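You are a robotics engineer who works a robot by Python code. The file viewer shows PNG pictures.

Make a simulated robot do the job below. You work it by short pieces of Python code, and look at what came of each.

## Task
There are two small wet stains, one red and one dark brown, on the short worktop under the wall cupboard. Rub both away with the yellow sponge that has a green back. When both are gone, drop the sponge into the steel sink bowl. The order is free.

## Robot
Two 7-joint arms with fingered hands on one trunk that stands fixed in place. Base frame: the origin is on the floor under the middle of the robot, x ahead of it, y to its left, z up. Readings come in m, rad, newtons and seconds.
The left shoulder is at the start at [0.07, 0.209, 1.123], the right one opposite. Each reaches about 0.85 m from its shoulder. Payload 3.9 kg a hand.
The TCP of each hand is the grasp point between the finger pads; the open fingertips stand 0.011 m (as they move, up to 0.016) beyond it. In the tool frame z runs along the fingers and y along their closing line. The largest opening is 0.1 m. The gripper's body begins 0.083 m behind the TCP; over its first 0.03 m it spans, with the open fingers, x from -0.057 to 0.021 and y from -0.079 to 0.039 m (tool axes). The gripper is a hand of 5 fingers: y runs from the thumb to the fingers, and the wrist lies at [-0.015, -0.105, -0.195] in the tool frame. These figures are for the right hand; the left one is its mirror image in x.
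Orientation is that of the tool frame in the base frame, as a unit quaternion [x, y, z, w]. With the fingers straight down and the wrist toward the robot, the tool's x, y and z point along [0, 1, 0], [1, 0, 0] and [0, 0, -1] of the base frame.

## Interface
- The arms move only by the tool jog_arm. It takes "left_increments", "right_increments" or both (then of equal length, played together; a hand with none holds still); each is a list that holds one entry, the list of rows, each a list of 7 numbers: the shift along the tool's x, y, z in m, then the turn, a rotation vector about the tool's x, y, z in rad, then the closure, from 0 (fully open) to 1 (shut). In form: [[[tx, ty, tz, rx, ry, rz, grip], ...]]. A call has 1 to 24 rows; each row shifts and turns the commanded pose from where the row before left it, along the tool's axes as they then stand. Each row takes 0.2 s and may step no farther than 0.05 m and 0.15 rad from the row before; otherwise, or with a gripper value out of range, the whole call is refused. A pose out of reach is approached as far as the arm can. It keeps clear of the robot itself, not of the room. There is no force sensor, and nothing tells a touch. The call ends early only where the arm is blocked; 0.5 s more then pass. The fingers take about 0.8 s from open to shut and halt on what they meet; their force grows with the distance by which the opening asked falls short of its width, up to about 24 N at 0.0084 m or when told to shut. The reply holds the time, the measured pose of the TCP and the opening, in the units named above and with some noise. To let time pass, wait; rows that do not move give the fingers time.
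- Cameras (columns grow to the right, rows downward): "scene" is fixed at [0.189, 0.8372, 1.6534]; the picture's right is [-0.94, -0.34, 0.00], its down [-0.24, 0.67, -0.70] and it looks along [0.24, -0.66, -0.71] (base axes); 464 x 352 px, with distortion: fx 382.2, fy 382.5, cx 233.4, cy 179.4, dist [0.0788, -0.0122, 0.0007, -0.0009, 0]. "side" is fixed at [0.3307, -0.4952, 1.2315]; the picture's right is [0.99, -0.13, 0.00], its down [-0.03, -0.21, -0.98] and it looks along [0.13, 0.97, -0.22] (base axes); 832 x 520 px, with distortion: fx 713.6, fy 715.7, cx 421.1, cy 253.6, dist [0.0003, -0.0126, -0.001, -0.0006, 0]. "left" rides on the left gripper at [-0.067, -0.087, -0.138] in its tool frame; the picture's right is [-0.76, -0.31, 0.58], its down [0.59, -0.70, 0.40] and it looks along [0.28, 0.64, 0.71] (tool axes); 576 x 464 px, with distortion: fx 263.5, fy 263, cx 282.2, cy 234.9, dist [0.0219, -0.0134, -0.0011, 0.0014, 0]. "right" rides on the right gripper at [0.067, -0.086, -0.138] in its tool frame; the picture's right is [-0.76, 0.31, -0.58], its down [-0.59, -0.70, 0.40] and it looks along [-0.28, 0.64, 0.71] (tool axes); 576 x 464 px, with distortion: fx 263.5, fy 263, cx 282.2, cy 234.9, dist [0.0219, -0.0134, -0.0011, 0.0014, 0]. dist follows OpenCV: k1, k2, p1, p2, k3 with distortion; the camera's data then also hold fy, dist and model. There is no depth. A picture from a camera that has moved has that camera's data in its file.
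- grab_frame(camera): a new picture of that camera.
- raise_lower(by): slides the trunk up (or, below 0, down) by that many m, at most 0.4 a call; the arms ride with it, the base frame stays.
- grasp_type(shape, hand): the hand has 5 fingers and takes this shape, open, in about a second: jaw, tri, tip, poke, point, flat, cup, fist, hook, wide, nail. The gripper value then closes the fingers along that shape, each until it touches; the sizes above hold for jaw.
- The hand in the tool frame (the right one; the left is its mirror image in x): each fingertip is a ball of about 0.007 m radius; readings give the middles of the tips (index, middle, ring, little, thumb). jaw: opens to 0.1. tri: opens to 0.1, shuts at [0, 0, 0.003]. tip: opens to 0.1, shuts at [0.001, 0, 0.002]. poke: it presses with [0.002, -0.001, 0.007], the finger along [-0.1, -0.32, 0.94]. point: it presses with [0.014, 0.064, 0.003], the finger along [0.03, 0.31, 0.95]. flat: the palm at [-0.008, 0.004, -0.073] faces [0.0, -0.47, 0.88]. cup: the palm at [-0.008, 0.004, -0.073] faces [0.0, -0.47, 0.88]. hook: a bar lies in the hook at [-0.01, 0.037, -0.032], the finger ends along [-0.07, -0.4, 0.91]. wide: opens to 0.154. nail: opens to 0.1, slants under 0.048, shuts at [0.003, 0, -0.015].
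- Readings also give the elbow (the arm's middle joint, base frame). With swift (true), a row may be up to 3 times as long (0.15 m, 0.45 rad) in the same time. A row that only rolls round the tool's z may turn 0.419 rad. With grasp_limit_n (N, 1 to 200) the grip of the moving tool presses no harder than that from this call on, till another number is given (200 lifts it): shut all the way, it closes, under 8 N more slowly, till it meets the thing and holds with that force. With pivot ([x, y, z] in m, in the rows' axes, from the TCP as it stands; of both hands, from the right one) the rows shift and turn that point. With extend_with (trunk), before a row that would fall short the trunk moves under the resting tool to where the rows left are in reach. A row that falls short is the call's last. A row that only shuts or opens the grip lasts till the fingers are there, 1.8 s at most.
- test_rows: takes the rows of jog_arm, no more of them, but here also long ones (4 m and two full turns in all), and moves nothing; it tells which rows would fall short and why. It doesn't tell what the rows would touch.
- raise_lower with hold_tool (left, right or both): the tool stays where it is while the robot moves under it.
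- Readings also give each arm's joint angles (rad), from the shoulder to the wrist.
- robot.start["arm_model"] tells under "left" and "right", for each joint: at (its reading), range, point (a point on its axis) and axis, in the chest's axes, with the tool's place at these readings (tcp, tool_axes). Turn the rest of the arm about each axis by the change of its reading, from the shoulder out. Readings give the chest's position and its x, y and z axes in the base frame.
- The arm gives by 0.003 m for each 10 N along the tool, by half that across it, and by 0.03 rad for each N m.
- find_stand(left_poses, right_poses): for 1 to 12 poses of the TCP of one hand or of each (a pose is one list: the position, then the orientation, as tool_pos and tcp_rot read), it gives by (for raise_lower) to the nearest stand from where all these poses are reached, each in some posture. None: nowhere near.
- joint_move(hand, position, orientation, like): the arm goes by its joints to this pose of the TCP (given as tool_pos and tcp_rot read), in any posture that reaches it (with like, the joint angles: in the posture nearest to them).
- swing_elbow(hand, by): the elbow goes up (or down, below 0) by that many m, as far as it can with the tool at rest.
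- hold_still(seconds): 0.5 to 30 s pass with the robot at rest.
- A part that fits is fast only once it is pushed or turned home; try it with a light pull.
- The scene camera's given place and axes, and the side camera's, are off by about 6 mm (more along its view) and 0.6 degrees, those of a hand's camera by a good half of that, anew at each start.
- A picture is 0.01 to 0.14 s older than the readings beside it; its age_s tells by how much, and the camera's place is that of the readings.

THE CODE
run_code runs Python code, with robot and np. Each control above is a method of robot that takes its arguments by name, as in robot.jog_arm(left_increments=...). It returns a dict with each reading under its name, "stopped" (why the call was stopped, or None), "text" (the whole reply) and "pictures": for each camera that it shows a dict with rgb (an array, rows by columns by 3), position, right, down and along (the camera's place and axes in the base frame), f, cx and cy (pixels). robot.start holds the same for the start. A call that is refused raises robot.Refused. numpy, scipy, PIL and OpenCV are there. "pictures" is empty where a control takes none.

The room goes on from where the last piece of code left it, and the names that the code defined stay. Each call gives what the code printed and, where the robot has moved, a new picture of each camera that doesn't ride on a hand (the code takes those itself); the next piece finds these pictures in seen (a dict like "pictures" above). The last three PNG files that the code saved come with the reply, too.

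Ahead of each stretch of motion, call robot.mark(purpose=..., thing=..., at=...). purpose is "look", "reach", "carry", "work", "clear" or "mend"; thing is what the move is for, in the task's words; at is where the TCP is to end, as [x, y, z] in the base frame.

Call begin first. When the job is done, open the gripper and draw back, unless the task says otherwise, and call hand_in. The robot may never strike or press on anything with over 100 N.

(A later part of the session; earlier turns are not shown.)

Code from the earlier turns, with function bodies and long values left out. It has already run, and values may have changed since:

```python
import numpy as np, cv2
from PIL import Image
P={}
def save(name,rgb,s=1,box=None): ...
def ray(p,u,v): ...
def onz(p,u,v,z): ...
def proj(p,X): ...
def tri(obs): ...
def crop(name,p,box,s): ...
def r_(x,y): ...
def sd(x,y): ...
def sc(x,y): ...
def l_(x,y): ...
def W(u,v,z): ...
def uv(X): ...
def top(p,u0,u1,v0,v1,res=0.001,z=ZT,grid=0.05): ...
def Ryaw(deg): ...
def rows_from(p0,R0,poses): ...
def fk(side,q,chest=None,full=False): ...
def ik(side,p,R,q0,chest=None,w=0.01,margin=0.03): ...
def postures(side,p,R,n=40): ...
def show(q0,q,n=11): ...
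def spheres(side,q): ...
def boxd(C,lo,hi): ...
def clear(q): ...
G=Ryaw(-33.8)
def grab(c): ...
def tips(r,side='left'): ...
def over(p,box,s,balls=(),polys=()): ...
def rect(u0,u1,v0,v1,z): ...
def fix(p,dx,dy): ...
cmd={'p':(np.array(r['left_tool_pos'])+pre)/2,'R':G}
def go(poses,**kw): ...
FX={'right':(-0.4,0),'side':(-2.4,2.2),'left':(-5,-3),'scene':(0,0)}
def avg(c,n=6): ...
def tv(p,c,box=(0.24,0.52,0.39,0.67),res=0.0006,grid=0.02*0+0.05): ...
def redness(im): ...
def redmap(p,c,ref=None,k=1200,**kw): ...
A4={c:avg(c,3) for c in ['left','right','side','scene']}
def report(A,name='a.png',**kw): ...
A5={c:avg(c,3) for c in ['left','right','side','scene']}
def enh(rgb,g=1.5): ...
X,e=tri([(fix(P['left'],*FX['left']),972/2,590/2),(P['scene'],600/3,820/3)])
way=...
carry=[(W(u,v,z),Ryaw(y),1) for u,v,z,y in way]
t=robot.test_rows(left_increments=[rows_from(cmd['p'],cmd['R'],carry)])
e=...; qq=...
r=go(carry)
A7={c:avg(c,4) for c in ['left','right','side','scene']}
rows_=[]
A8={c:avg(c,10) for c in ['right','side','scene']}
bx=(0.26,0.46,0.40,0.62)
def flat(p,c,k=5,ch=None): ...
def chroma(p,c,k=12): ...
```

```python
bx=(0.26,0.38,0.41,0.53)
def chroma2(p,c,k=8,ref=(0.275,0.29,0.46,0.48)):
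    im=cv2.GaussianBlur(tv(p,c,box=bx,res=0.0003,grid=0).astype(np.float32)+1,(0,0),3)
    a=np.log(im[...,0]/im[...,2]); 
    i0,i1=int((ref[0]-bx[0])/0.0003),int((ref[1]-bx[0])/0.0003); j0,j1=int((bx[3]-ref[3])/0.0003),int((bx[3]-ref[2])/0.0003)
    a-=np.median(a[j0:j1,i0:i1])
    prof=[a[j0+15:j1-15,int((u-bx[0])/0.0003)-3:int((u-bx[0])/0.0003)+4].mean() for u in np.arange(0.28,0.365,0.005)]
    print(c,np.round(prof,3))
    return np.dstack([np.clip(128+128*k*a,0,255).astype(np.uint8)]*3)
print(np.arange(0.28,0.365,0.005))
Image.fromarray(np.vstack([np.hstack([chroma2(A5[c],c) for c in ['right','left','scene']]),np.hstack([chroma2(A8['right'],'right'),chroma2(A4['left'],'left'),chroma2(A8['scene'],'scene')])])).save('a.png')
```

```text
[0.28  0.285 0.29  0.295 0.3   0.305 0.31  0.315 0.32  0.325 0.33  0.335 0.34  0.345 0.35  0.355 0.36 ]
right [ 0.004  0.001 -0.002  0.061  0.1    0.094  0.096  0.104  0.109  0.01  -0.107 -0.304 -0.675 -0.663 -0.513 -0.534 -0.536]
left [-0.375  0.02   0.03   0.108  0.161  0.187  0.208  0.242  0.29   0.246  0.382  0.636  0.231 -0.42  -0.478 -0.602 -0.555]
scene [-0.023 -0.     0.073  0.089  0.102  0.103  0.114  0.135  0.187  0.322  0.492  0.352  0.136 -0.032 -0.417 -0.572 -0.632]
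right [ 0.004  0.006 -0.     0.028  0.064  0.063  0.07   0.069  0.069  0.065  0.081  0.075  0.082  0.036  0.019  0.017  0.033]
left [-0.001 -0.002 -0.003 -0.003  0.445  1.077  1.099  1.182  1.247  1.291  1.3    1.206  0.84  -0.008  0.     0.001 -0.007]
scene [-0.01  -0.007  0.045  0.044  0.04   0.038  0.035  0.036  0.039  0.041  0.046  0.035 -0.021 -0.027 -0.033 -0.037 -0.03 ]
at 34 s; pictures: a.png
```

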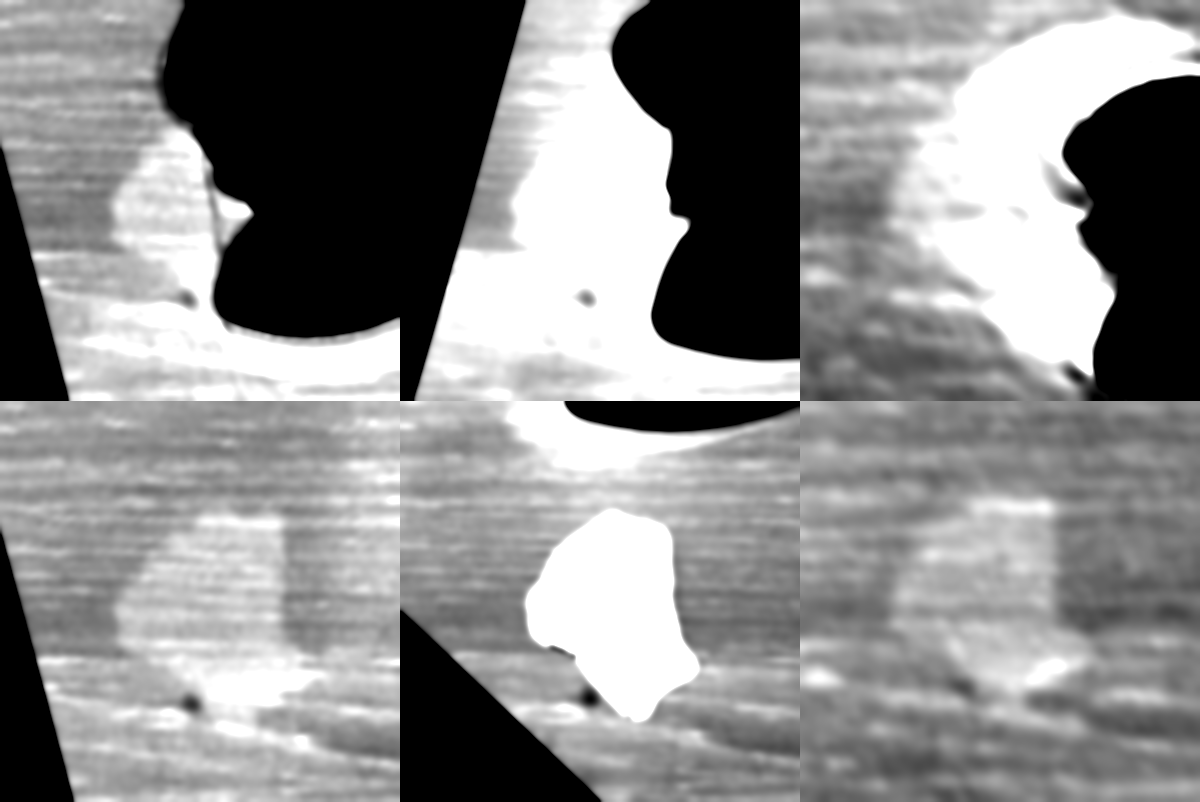

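```python
ZP=0.9265
robot.mark(purpose='mend',thing='faint film left of the dark brown stain',at=[float(x) for x in W(0.376,0.463,ZP)])
back=[(0.108,0.621,0.925,-5),(0.126,0.608,0.956,-7),(0.160,0.584,0.976,-11),(0.199,0.557,0.985,-16),(0.239,0.529,0.985,-22),(0.278,0.502,0.978,-27),(0.308,0.477,0.960,-32),(0.320,0.465,0.940,-33.8),(0.323,0.463,ZP,-33.8)]
poses=[(W(u,v,z),Ryaw(y),1) for u,v,z,y in back]
for k in range(1,16):
    a=np.pi+k*np.pi/3
    poses.append((W(0.349+0.027*np.cos(a),0.463-0.014*np.sin(a),ZP),G,1))
t=robot.test_rows(left_increments=[rows_from(cmd['p'],cmd['R'],poses)]); print(t['text'])
if 'every row' in t['text']:
    r=go(poses); print(r['left_fingertips'])
    A9={c:avg(c,5) for c in ['right','left','scene','side']}
    Image.fromarray(np.vstack([np.hstack([chroma2(A5[c],c,k=5) for c in ['right','left','scene']]),np.hstack([chroma2(A9[c],c,k=5) for c in ['right','left','scene']])])).save('a.png')
    crop('b.png',enh(A9['side']['rgb'],1.2),(440,330,680,460),5)
```

```text
every row is in reach
left fingertips at the last pose, as now bent (base frame): [[0.567, 0.172, 0.926], [0.576, 0.186, 0.921], [0.588, 0.2, 0.924], [0.595, 0.213, 0.939], [0.542, 0.194, 0.923]]
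stopped None t 39.7 cmd [0.376  0.463  0.9265] meas [0.3765 0.4642 0.9279] rot err [ 0.007 -0.001  0.003] w 0.0044
 q [2.567, -0.126, -0.194, 1.854, 1.501, -0.681, -1.566] elbow [0.11 0.29 1.35] chest [-0.0009, -0.0012, 1.1238]
[[-0.0068, 0.0003, -0.0001], [0.0099, 0.0009, 0.0039], [0.0282, 0.0023, 0.0013], [0.0427, 0.0017, -0.0132], [-0.0027, -0.0319, 0.0032]]
right [ 0.004  0.001 -0.002  0.061  0.1    0.094  0.096  0.104  0.109  0.01  -0.107 -0.304 -0.675 -0.663 -0.513 -0.534 -0.536]
left [-0.375  0.02   0.03   0.108  0.161  0.187  0.208  0.242  0.29   0.246  0.382  0.636  0.231 -0.42  -0.478 -0.602 -0.555]
scene [-0.023 -0.     0.073  0.089  0.102  0.103  0.114  0.135  0.187  0.322  0.492  0.352  0.136 -0.032 -0.417 -0.572 -0.632]
right [ 0.008  0.001  0.008  0.05   0.056  0.056  0.057  0.066 -0.063 -0.229 -0.419 -0.728 -0.752 -0.533 -0.56  -0.563 -0.558]
left [ 0.     0.002  0.016  0.067  0.091  0.098  0.115  0.132  0.092  0.107  0.16  -0.143 -0.512 -0.636 -0.672 -0.602 -0.487]
scene [-0.019 -0.     0.032  0.051  0.042  0.053  0.054  0.034  0.083  0.131  0.118  0.    -0.153 -0.461 -0.572 -0.598 -0.642]
at 40 s; pictures: scene, side, a.png, b.png
```

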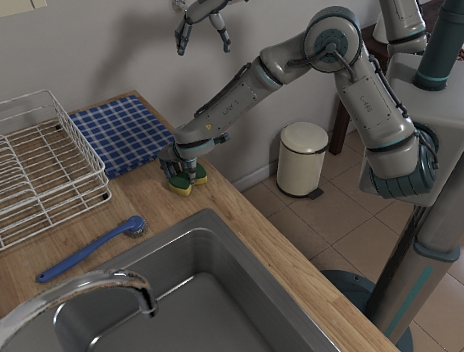

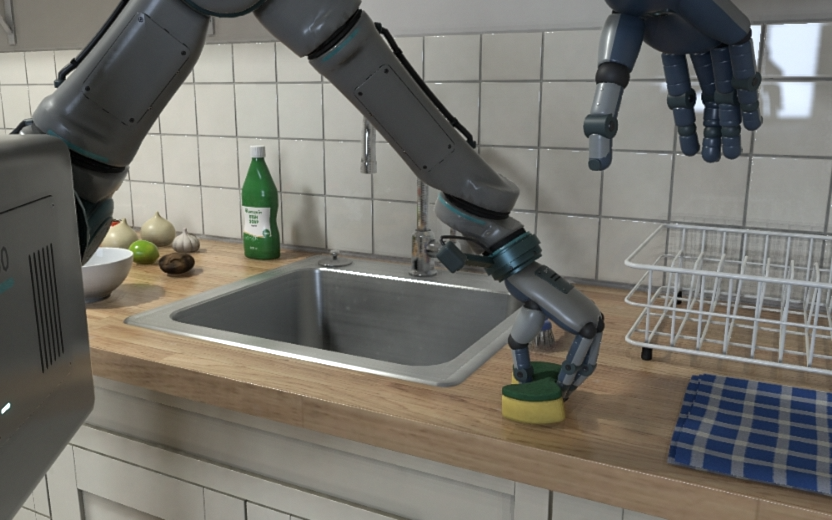

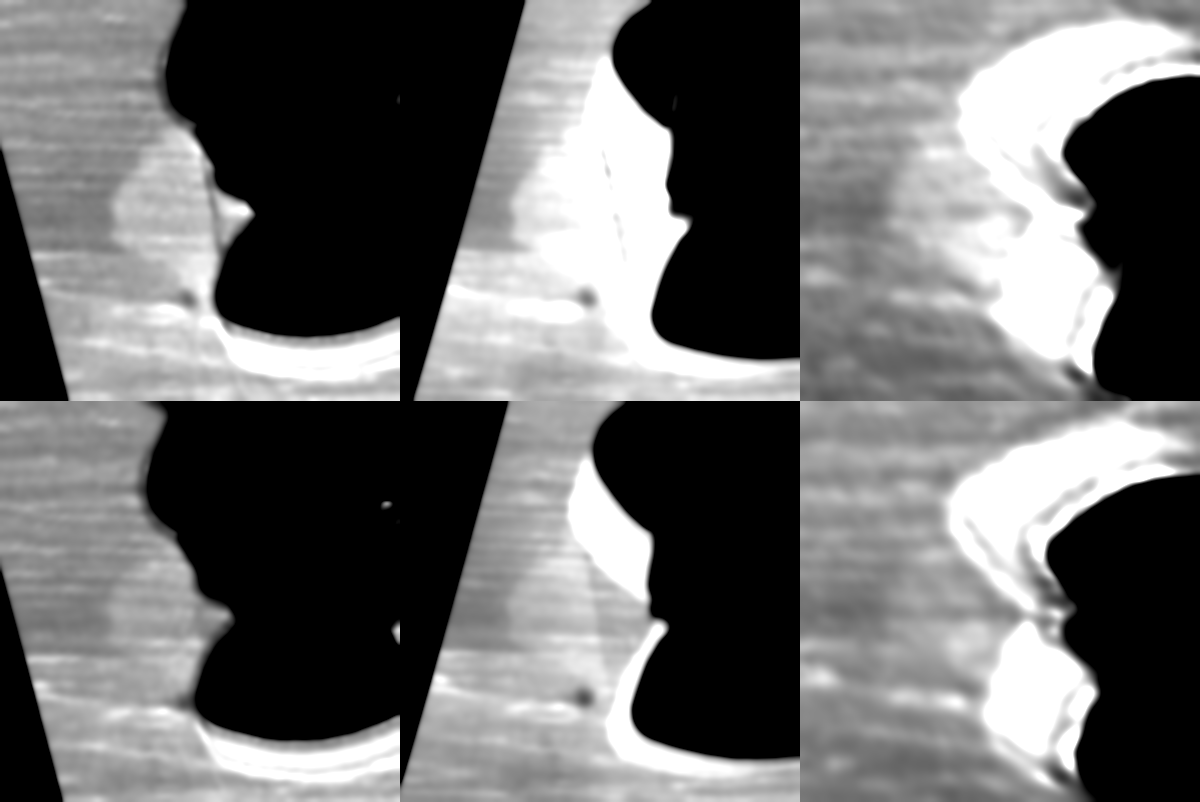

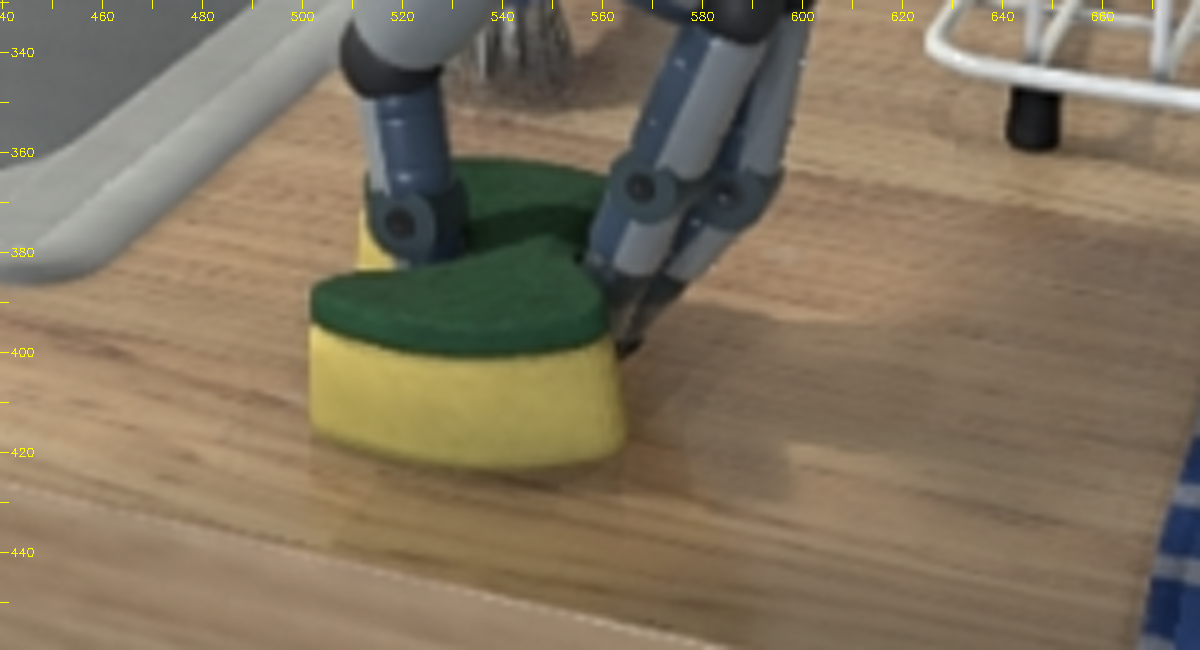

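```python
ZP=0.9238
robot.mark(purpose='work',thing='dark brown stain',at=[float(x) for x in W(0.376,0.463,ZP)])
poses=[]
N=24
for k in range(1,N+1):
    a=k*2*np.pi*5/N
    c_=0.345 if k<N-1 else 0.349
    amp=0.024 if k<N-1 else 0.027
    poses.append((W(c_+amp*np.cos(a),0.463-0.020*np.sin(a),ZP),G,1))
r=go(poses,grasp_limit_n=20); print(r['left_fingertips'])
A10={c:avg(c,5) for c in ['right','left','scene','side']}
Image.fromarray(np.vstack([np.hstack([chroma2(A9[c],c,k=5) for c in ['right','left','scene']]),np.hstack([chroma2(A10[c],c,k=5) for c in ['right','left','scene']])])).save('a.png')
crop('b.png',enh(A10['side']['rgb'],1.2),(440,330,680,460),5); save('c.png',enh(A10['left']['rgb'],1.2),2)
```

```text
stopped None t 44.9 cmd [0.376  0.463  0.9238] meas [0.3746 0.4643 0.9262] rot err [0.008 0.002 0.004] w 0.0028
 q [2.564, -0.126, -0.194, 1.854, 1.503, -0.681, -1.569] elbow [0.11 0.29 1.35] chest [-0.0013, 0.0001, 1.1219]
[[-0.0068, 0.0003, -0.0001], [0.013, -0.0011, 0.0037], [0.0262, -0.0001, -0.0001], [0.0427, 0.0017, -0.0132], [-0.0045, -0.0302, 0.003]]
right [ 0.008  0.001  0.008  0.05   0.056  0.056  0.057  0.066 -0.063 -0.229 -0.419 -0.728 -0.752 -0.533 -0.56  -0.563 -0.558]
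left [ 0.     0.002  0.016  0.067  0.091  0.098  0.115  0.132  0.092  0.107  0.16  -0.143 -0.512 -0.636 -0.672 -0.602 -0.487]
scene [-0.019 -0.     0.032  0.051  0.042  0.053  0.054  0.034  0.083  0.131  0.118  0.    -0.153 -0.461 -0.572 -0.598 -0.642]
right [ 0.008  0.001  0.005  0.029  0.035  0.037  0.044  0.059 -0.001 -0.341 -0.406 -0.697 -0.811 -0.538 -0.541 -0.558 -0.561]
left [ 0.002  0.008  0.014  0.045  0.068  0.082  0.11   0.121  0.094  0.133  0.201  0.229 -0.515 -0.568 -0.72  -0.724 -0.579]
scene [-0.013 -0.004  0.017  0.017  0.027  0.036  0.018  0.033  0.088  0.088  0.032 -0.179 -0.402 -0.591 -0.634 -0.642 -0.618]
at 45 s; pictures: scene, side, a.png, b.png, c.png
```

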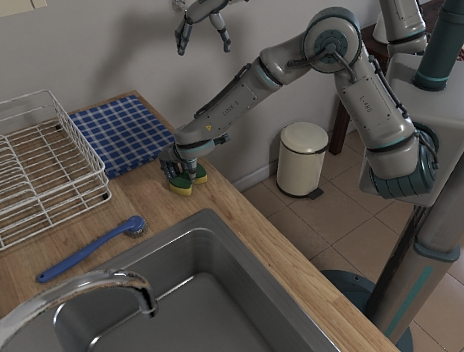

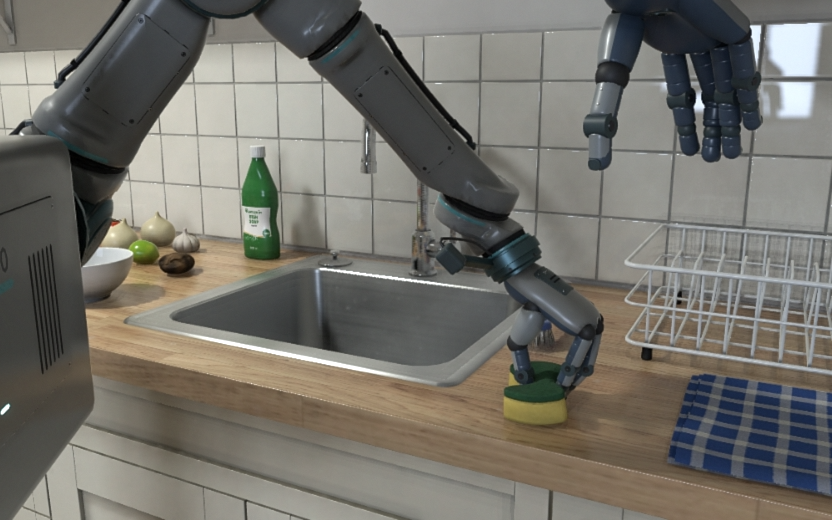

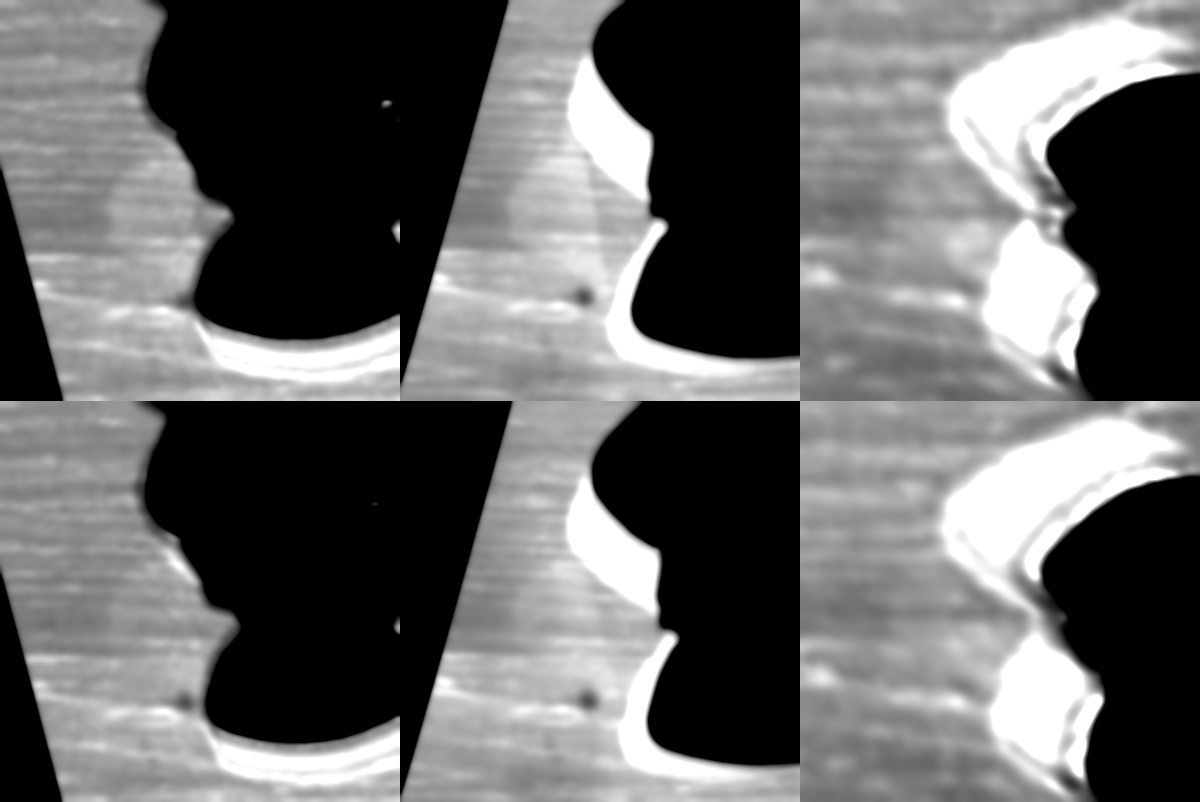

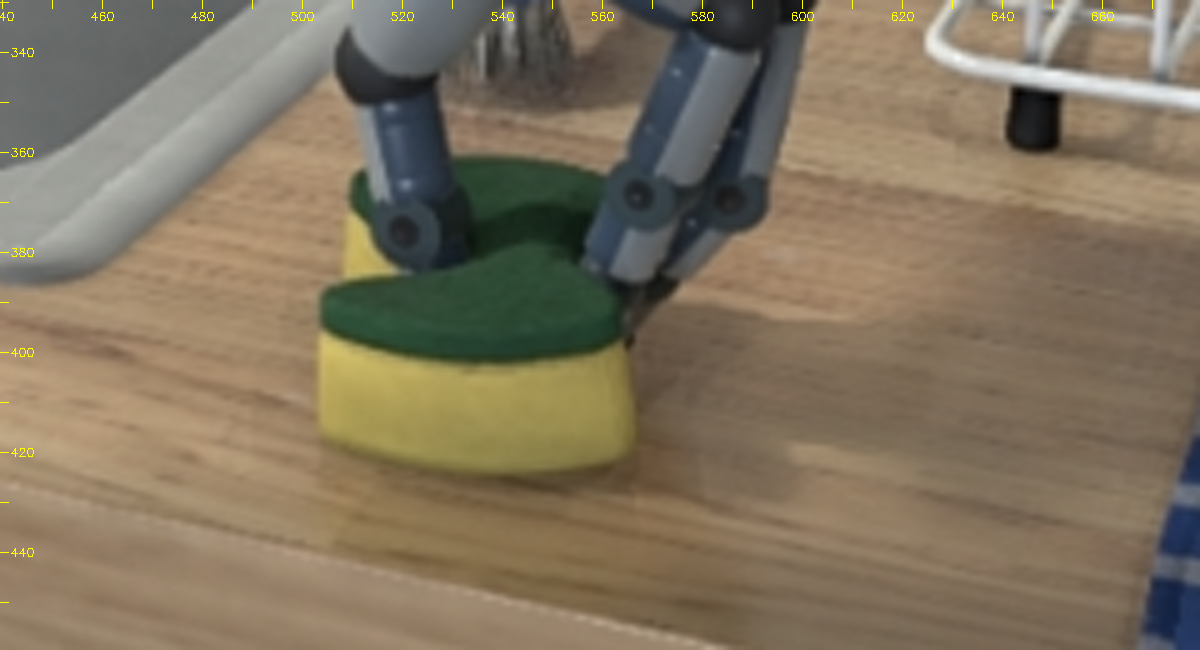

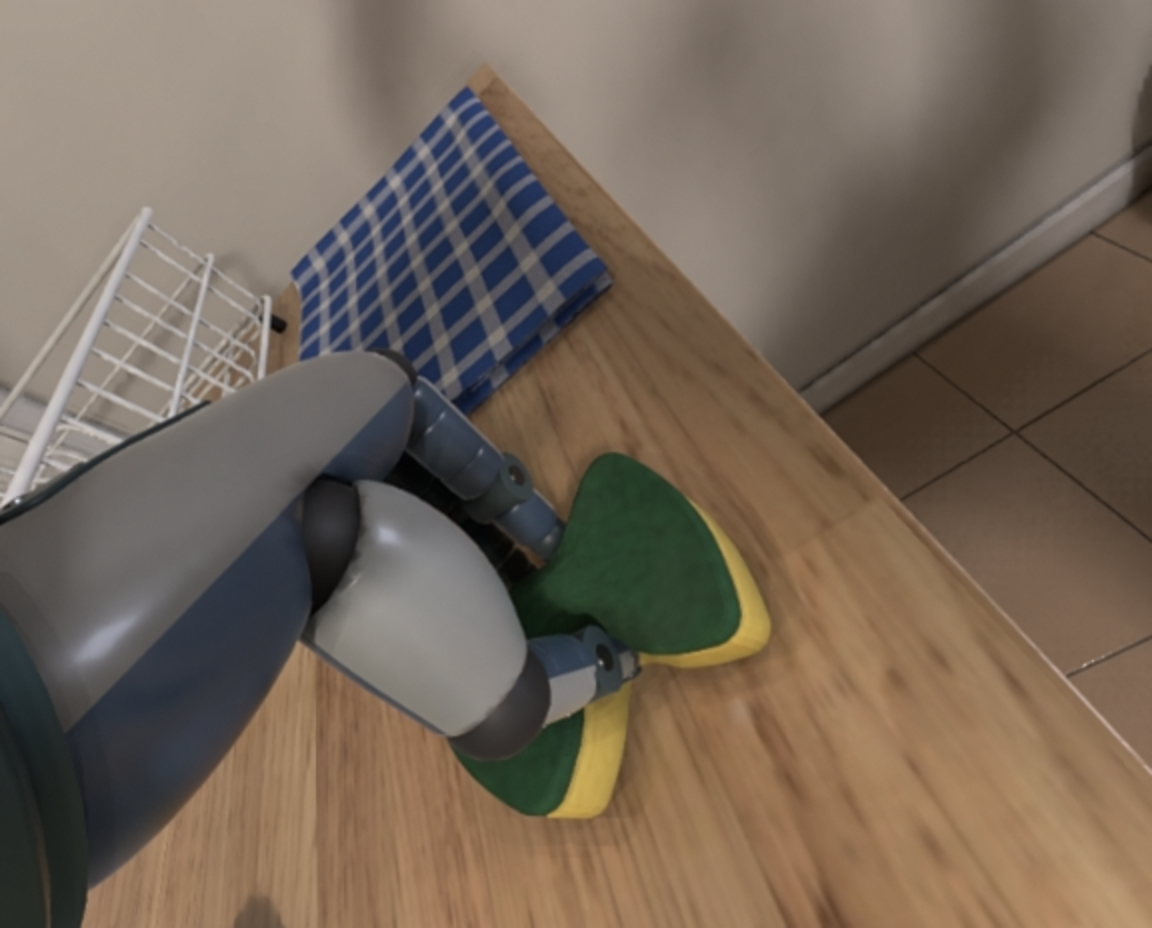

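```python
ZP=0.9230
robot.mark(purpose='work',thing='dark brown stain',at=[float(x) for x in W(0.376,0.463,ZP)])
poses=[]
for k in range(1,N+1):
    a=k*2*np.pi*6/N
    c_=0.343 if k<N-1 else 0.349
    amp=0.024 if k<N-1 else 0.027
    poses.append((W(c_+amp*np.cos(a),0.464-0.026*np.sin(a),ZP),G,1))
r=go(poses); print(r['left_fingertips'])
A11={c:avg(c,6) for c in ['right','left','scene','side']}
Image.fromarray(np.vstack([np.hstack([chroma2(A10[c],c,k=8) for c in ['right','left','scene']]),np.hstack([chroma2(A11[c],c,k=8) for c in ['right','left','scene']])])).save('a.png')
crop('b.png',enh(A11['side']['rgb'],1.2),(440,330,680,460),5); save('c.png',enh(A11['left']['rgb'],1.2),2)
```

```text
stopped None t 50.1 cmd [0.376 0.464 0.923] meas [0.374  0.4657 0.9258] rot err [0.008 0.002 0.004] w 0.0028
 q [2.557, -0.136, -0.204, 1.85, 1.52, -0.693, -1.573] elbow [0.11 0.29 1.35] chest [-0.0015, -0.0017, 1.1228]
[[-0.0068, 0.0003, -0.0001], [0.013, -0.0011, 0.0037], [0.0277, -0.0009, 0.0001], [0.0427, 0.0017, -0.0132], [-0.0045, -0.0302, 0.003]]
right [ 0.008  0.001  0.005  0.029  0.035  0.037  0.044  0.059 -0.001 -0.341 -0.406 -0.697 -0.811 -0.538 -0.541 -0.558 -0.561]
left [ 0.002  0.008  0.014  0.045  0.068  0.082  0.11   0.121  0.094  0.133  0.201  0.229 -0.515 -0.568 -0.72  -0.724 -0.579]
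scene [-0.013 -0.004  0.017  0.017  0.027  0.036  0.018  0.033  0.088  0.088  0.032 -0.179 -0.402 -0.591 -0.634 -0.642 -0.618]
right [ 0.007  0.005  0.006  0.019  0.021  0.024  0.029  0.048  0.029 -0.331 -0.463 -0.704 -0.805 -0.566 -0.54  -0.572 -0.572]
left [-0.     0.006  0.014  0.038  0.055  0.066  0.09   0.107  0.095  0.12   0.171  0.209 -0.504 -0.564 -0.703 -0.695 -0.573]
scene [-0.007 -0.01   0.003  0.004  0.015  0.021  0.019  0.024  0.097  0.103  0.035 -0.161 -0.439 -0.595 -0.605 -0.626 -0.622]
at 50 s; pictures: scene, side, a.png, b.png, c.png
```

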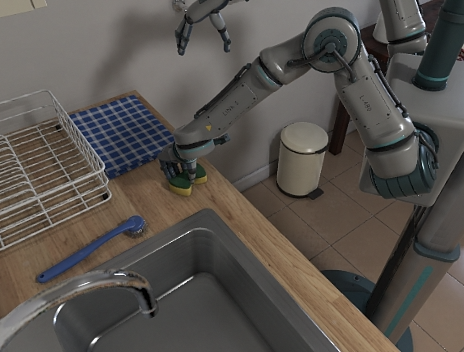

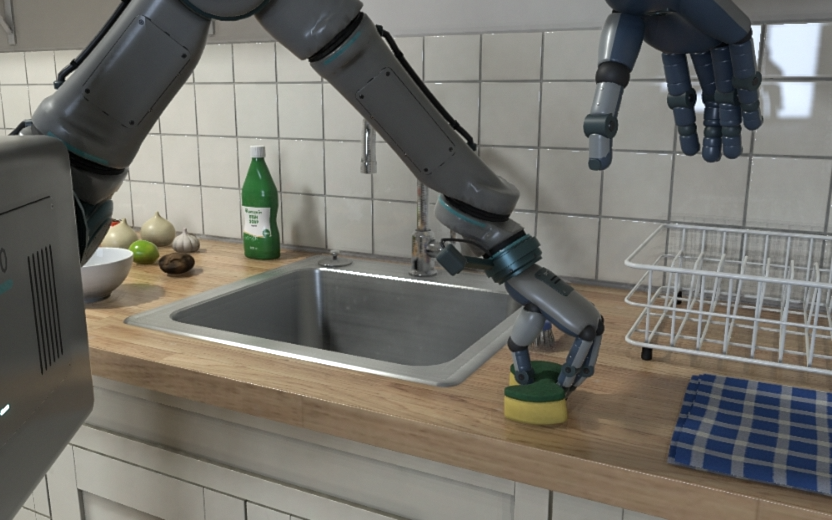

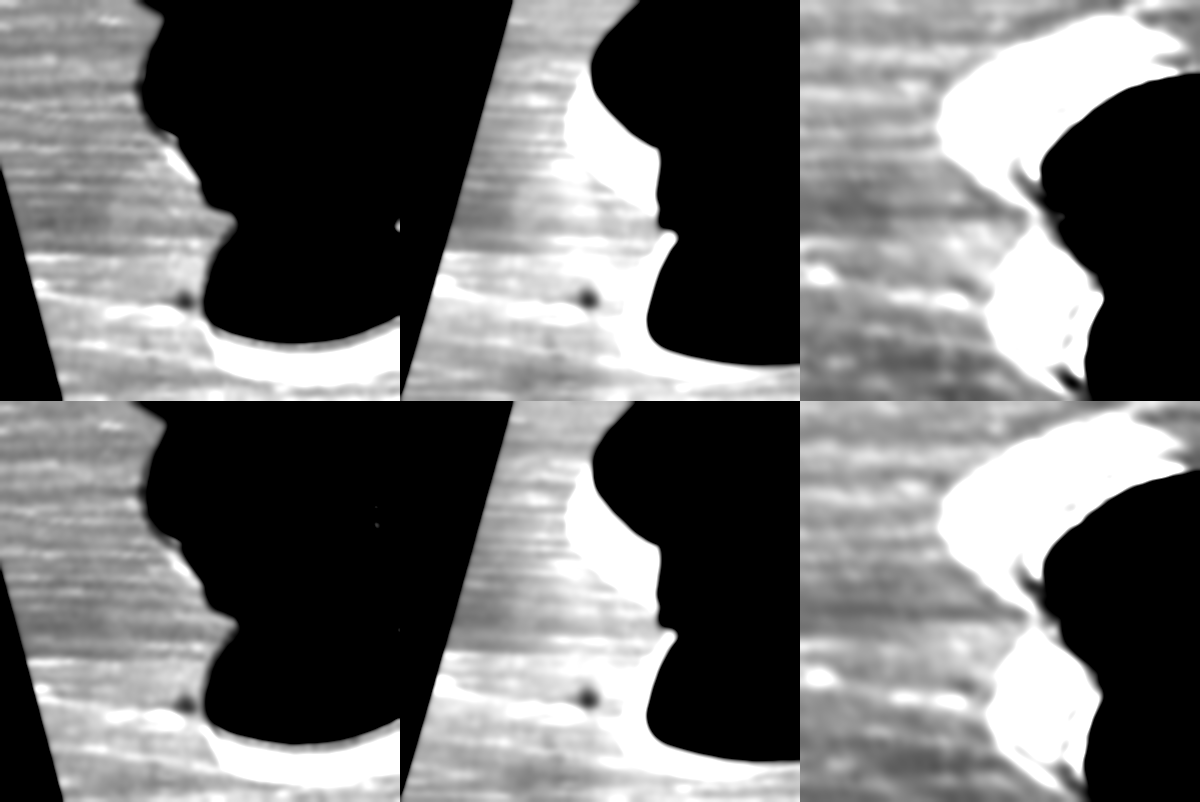

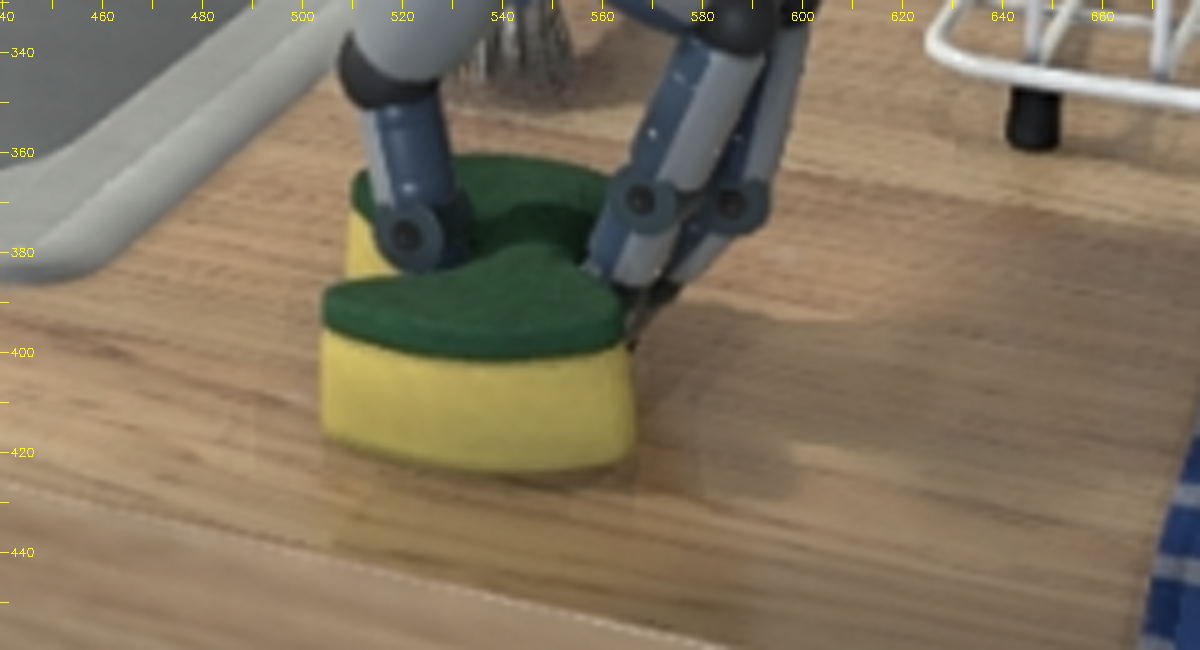

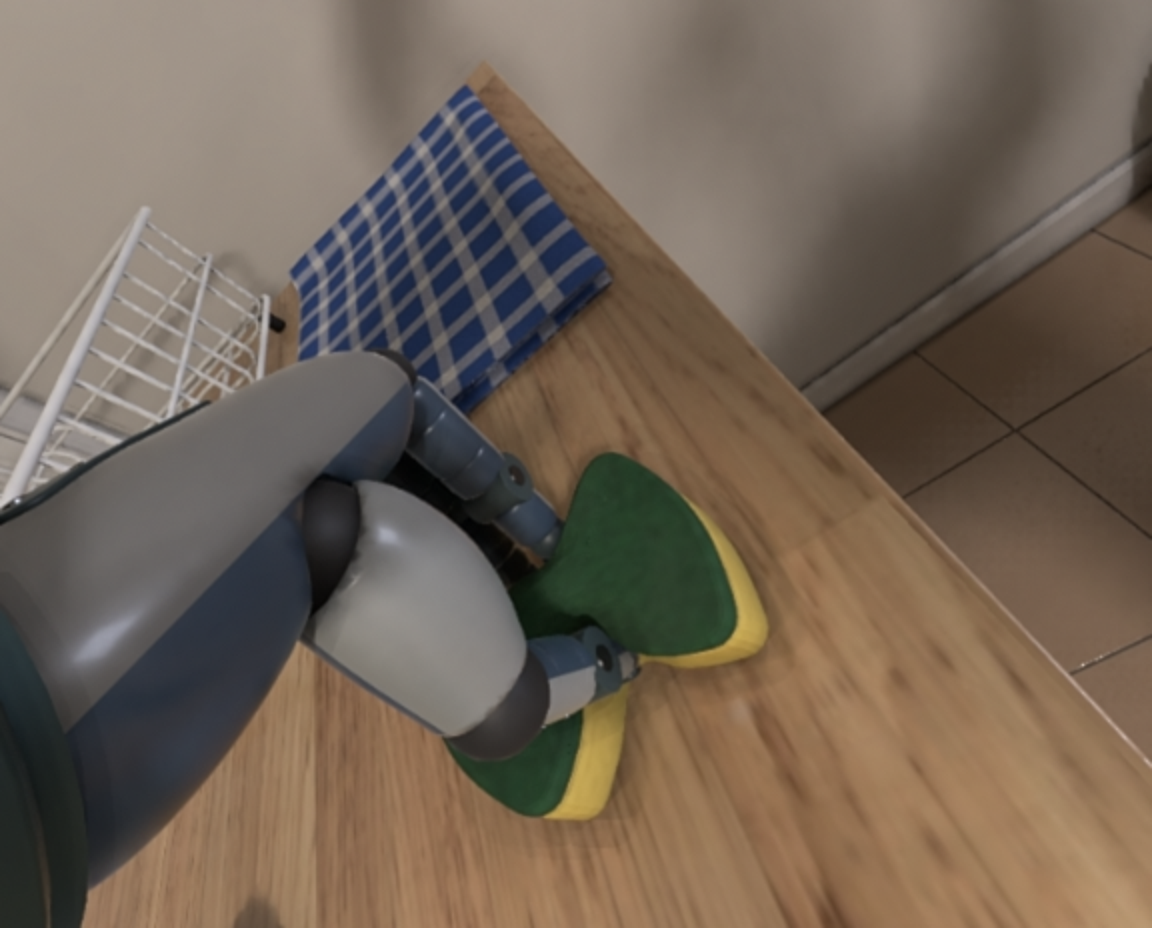

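```python
way=[(0.373,0.466,0.940,-33.8),(0.353,0.476,0.963,-32),(0.317,0.495,0.979,-28),(0.276,0.517,0.986,-23),(0.234,0.542,0.986,-18),(0.192,0.567,0.981,-13),(0.154,0.591,0.968,-9),(0.125,0.610,0.946,-6),(0.110,0.620,0.922,-5),(0.105,0.623,0.908,-5)]
carry=[(W(u,v,z),Ryaw(y),1) for u,v,z,y in way]
t=robot.test_rows(left_increments=[rows_from(cmd['p'],cmd['R'],carry)]); print(t['text'])
if 'every row' in t['text']:
    robot.mark(purpose='carry',thing='yellow sponge to the steel sink bowl',at=[float(x) for x in carry[-1][0]])
    r=go(carry)
    A12={c:avg(c,8) for c in ['right','side','scene']}
    bx=(0.255,0.485,0.385,0.63)
    Image.fromarray(np.vstack([np.hstack([chroma(A8[c],c,8) for c in ['right','scene']]),np.hstack([chroma(A12[c],c,8) for c in ['right','scene']])])).save('a.png')
    crop('b.png',enh(A12['right']['rgb'],1.3),(0,110,220,300),5)
```

```text
every row is in reach
left fingertips at the last pose, as now bent (base frame): [[0.431, 0.455, 0.908], [0.432, 0.474, 0.904], [0.433, 0.49, 0.908], [0.438, 0.504, 0.921], [0.402, 0.459, 0.905]]
stopped None t 52.5 cmd [0.105 0.623 0.908] meas [0.1039 0.6237 0.9083] rot err [0.002 0.004 0.002] w 0.0026
 q [2.728, 0.295, -0.775, 2.042, 1.529, -0.682, -1.883] elbow [-0.01  0.37  1.36] chest [0.0003, -0.0004, 1.123]
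at 52 s; pictures: scene, side, a.png, b.png
```

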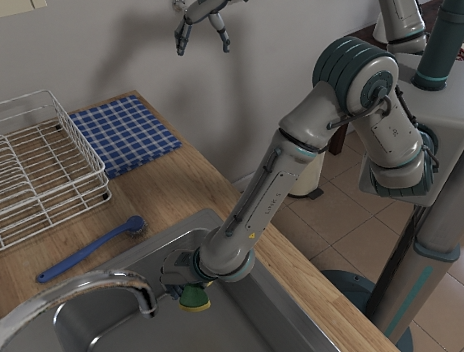

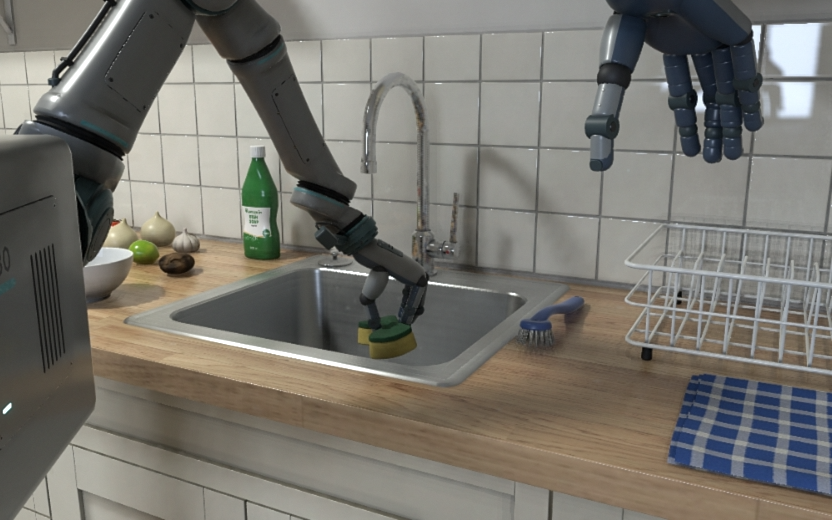

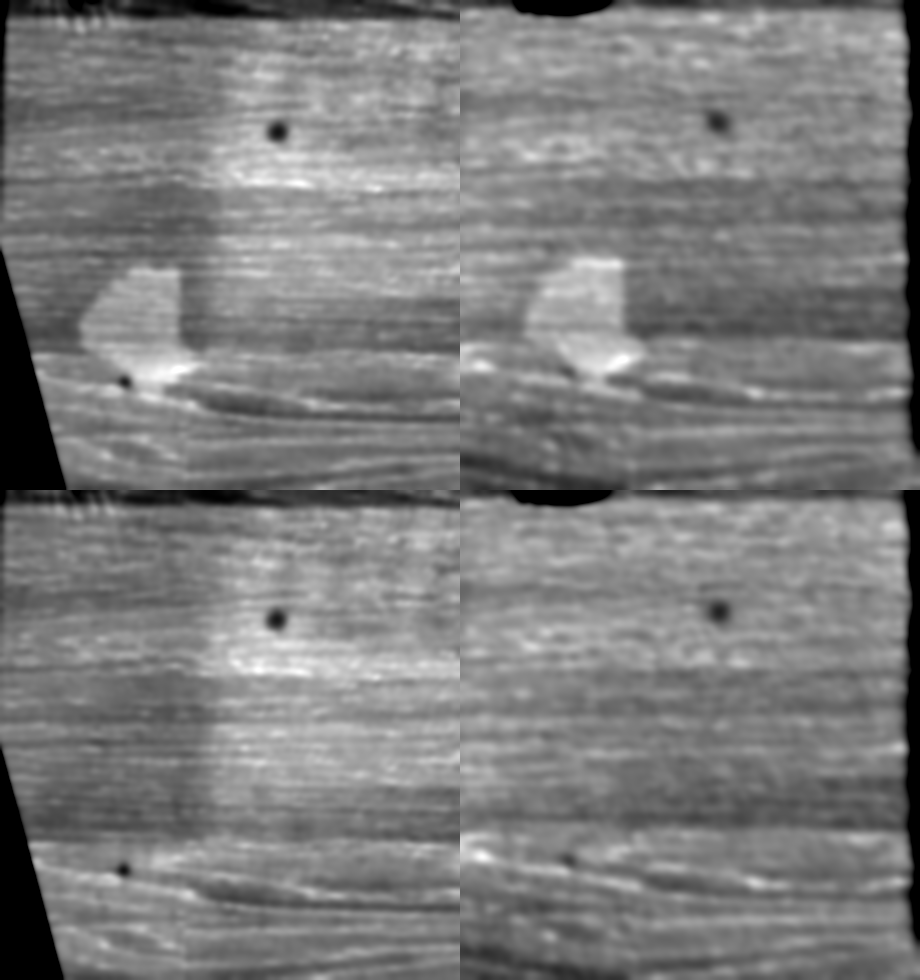

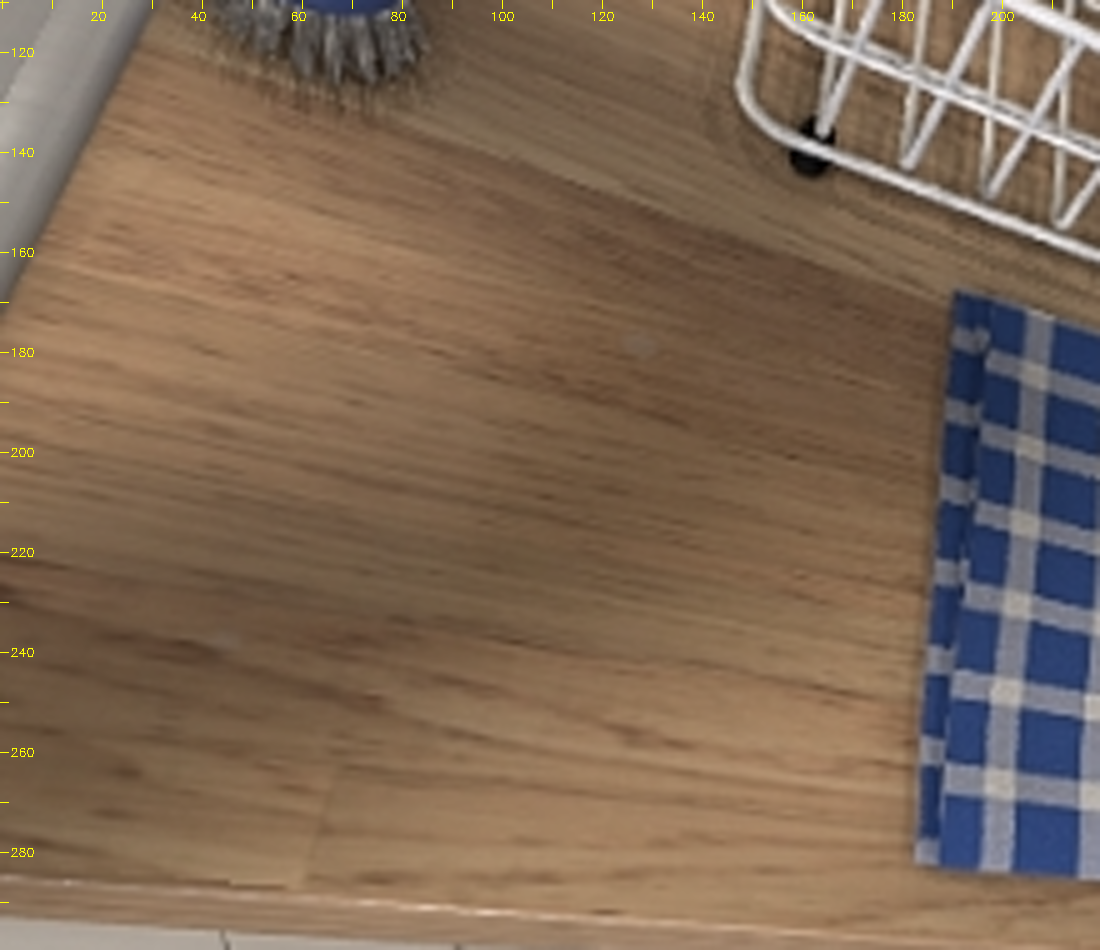

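```python
Gd=Ryaw(-5)
out=[(W(0.105,0.623,0.908),Gd,0),(W(0.106,0.620,0.925),Gd,0),(W(0.112,0.610,0.962),Gd,0),(W(0.124,0.594,1.002),Gd,0),(W(0.138,0.577,1.035),Gd,0),(W(0.146,0.568,1.050),Gd,0)]
t=robot.test_rows(left_increments=[rows_from(cmd['p'],cmd['R'],out)]); print(t['text'])
if 'every row' in t['text']:
    robot.mark(purpose='clear',thing='yellow sponge, dropped into the steel sink bowl',at=[float(x) for x in out[-1][0]])
    r=go(out)
    A13={c:avg(c,3) for c in ['left','right','side','scene']}
    save('a.png',enh(A13['left']['rgb'],1.2),2)
    Image.fromarray(np.hstack([P['scene']['rgb'],A13['scene']['rgb'].astype(np.uint8)])).resize((1392,528)).save('b.png')
    save('c.png',enh(A13['right']['rgb'],1.2),2)
```

```text
every row is in reach
left fingertips at the last pose, as now bent (base frame): [[0.435, 0.386, 1.05], [0.436, 0.405, 1.046], [0.437, 0.421, 1.05], [0.441, 0.436, 1.063], [0.405, 0.391, 1.047]]
stopped None t 54.8 cmd [0.146 0.568 1.05 ] meas [0.1452 0.5673 1.0498] rot err [0.    0.006 0.002] w 0.0989
 q [2.854, -0.258, -0.857, 2.138, 1.497, -1.058, -1.304] elbow [0.05 0.23 1.39] chest [0.0006, -0.0006, 1.1229]
at 55 s; pictures: scene, side, a.png, b.png, c.png
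```

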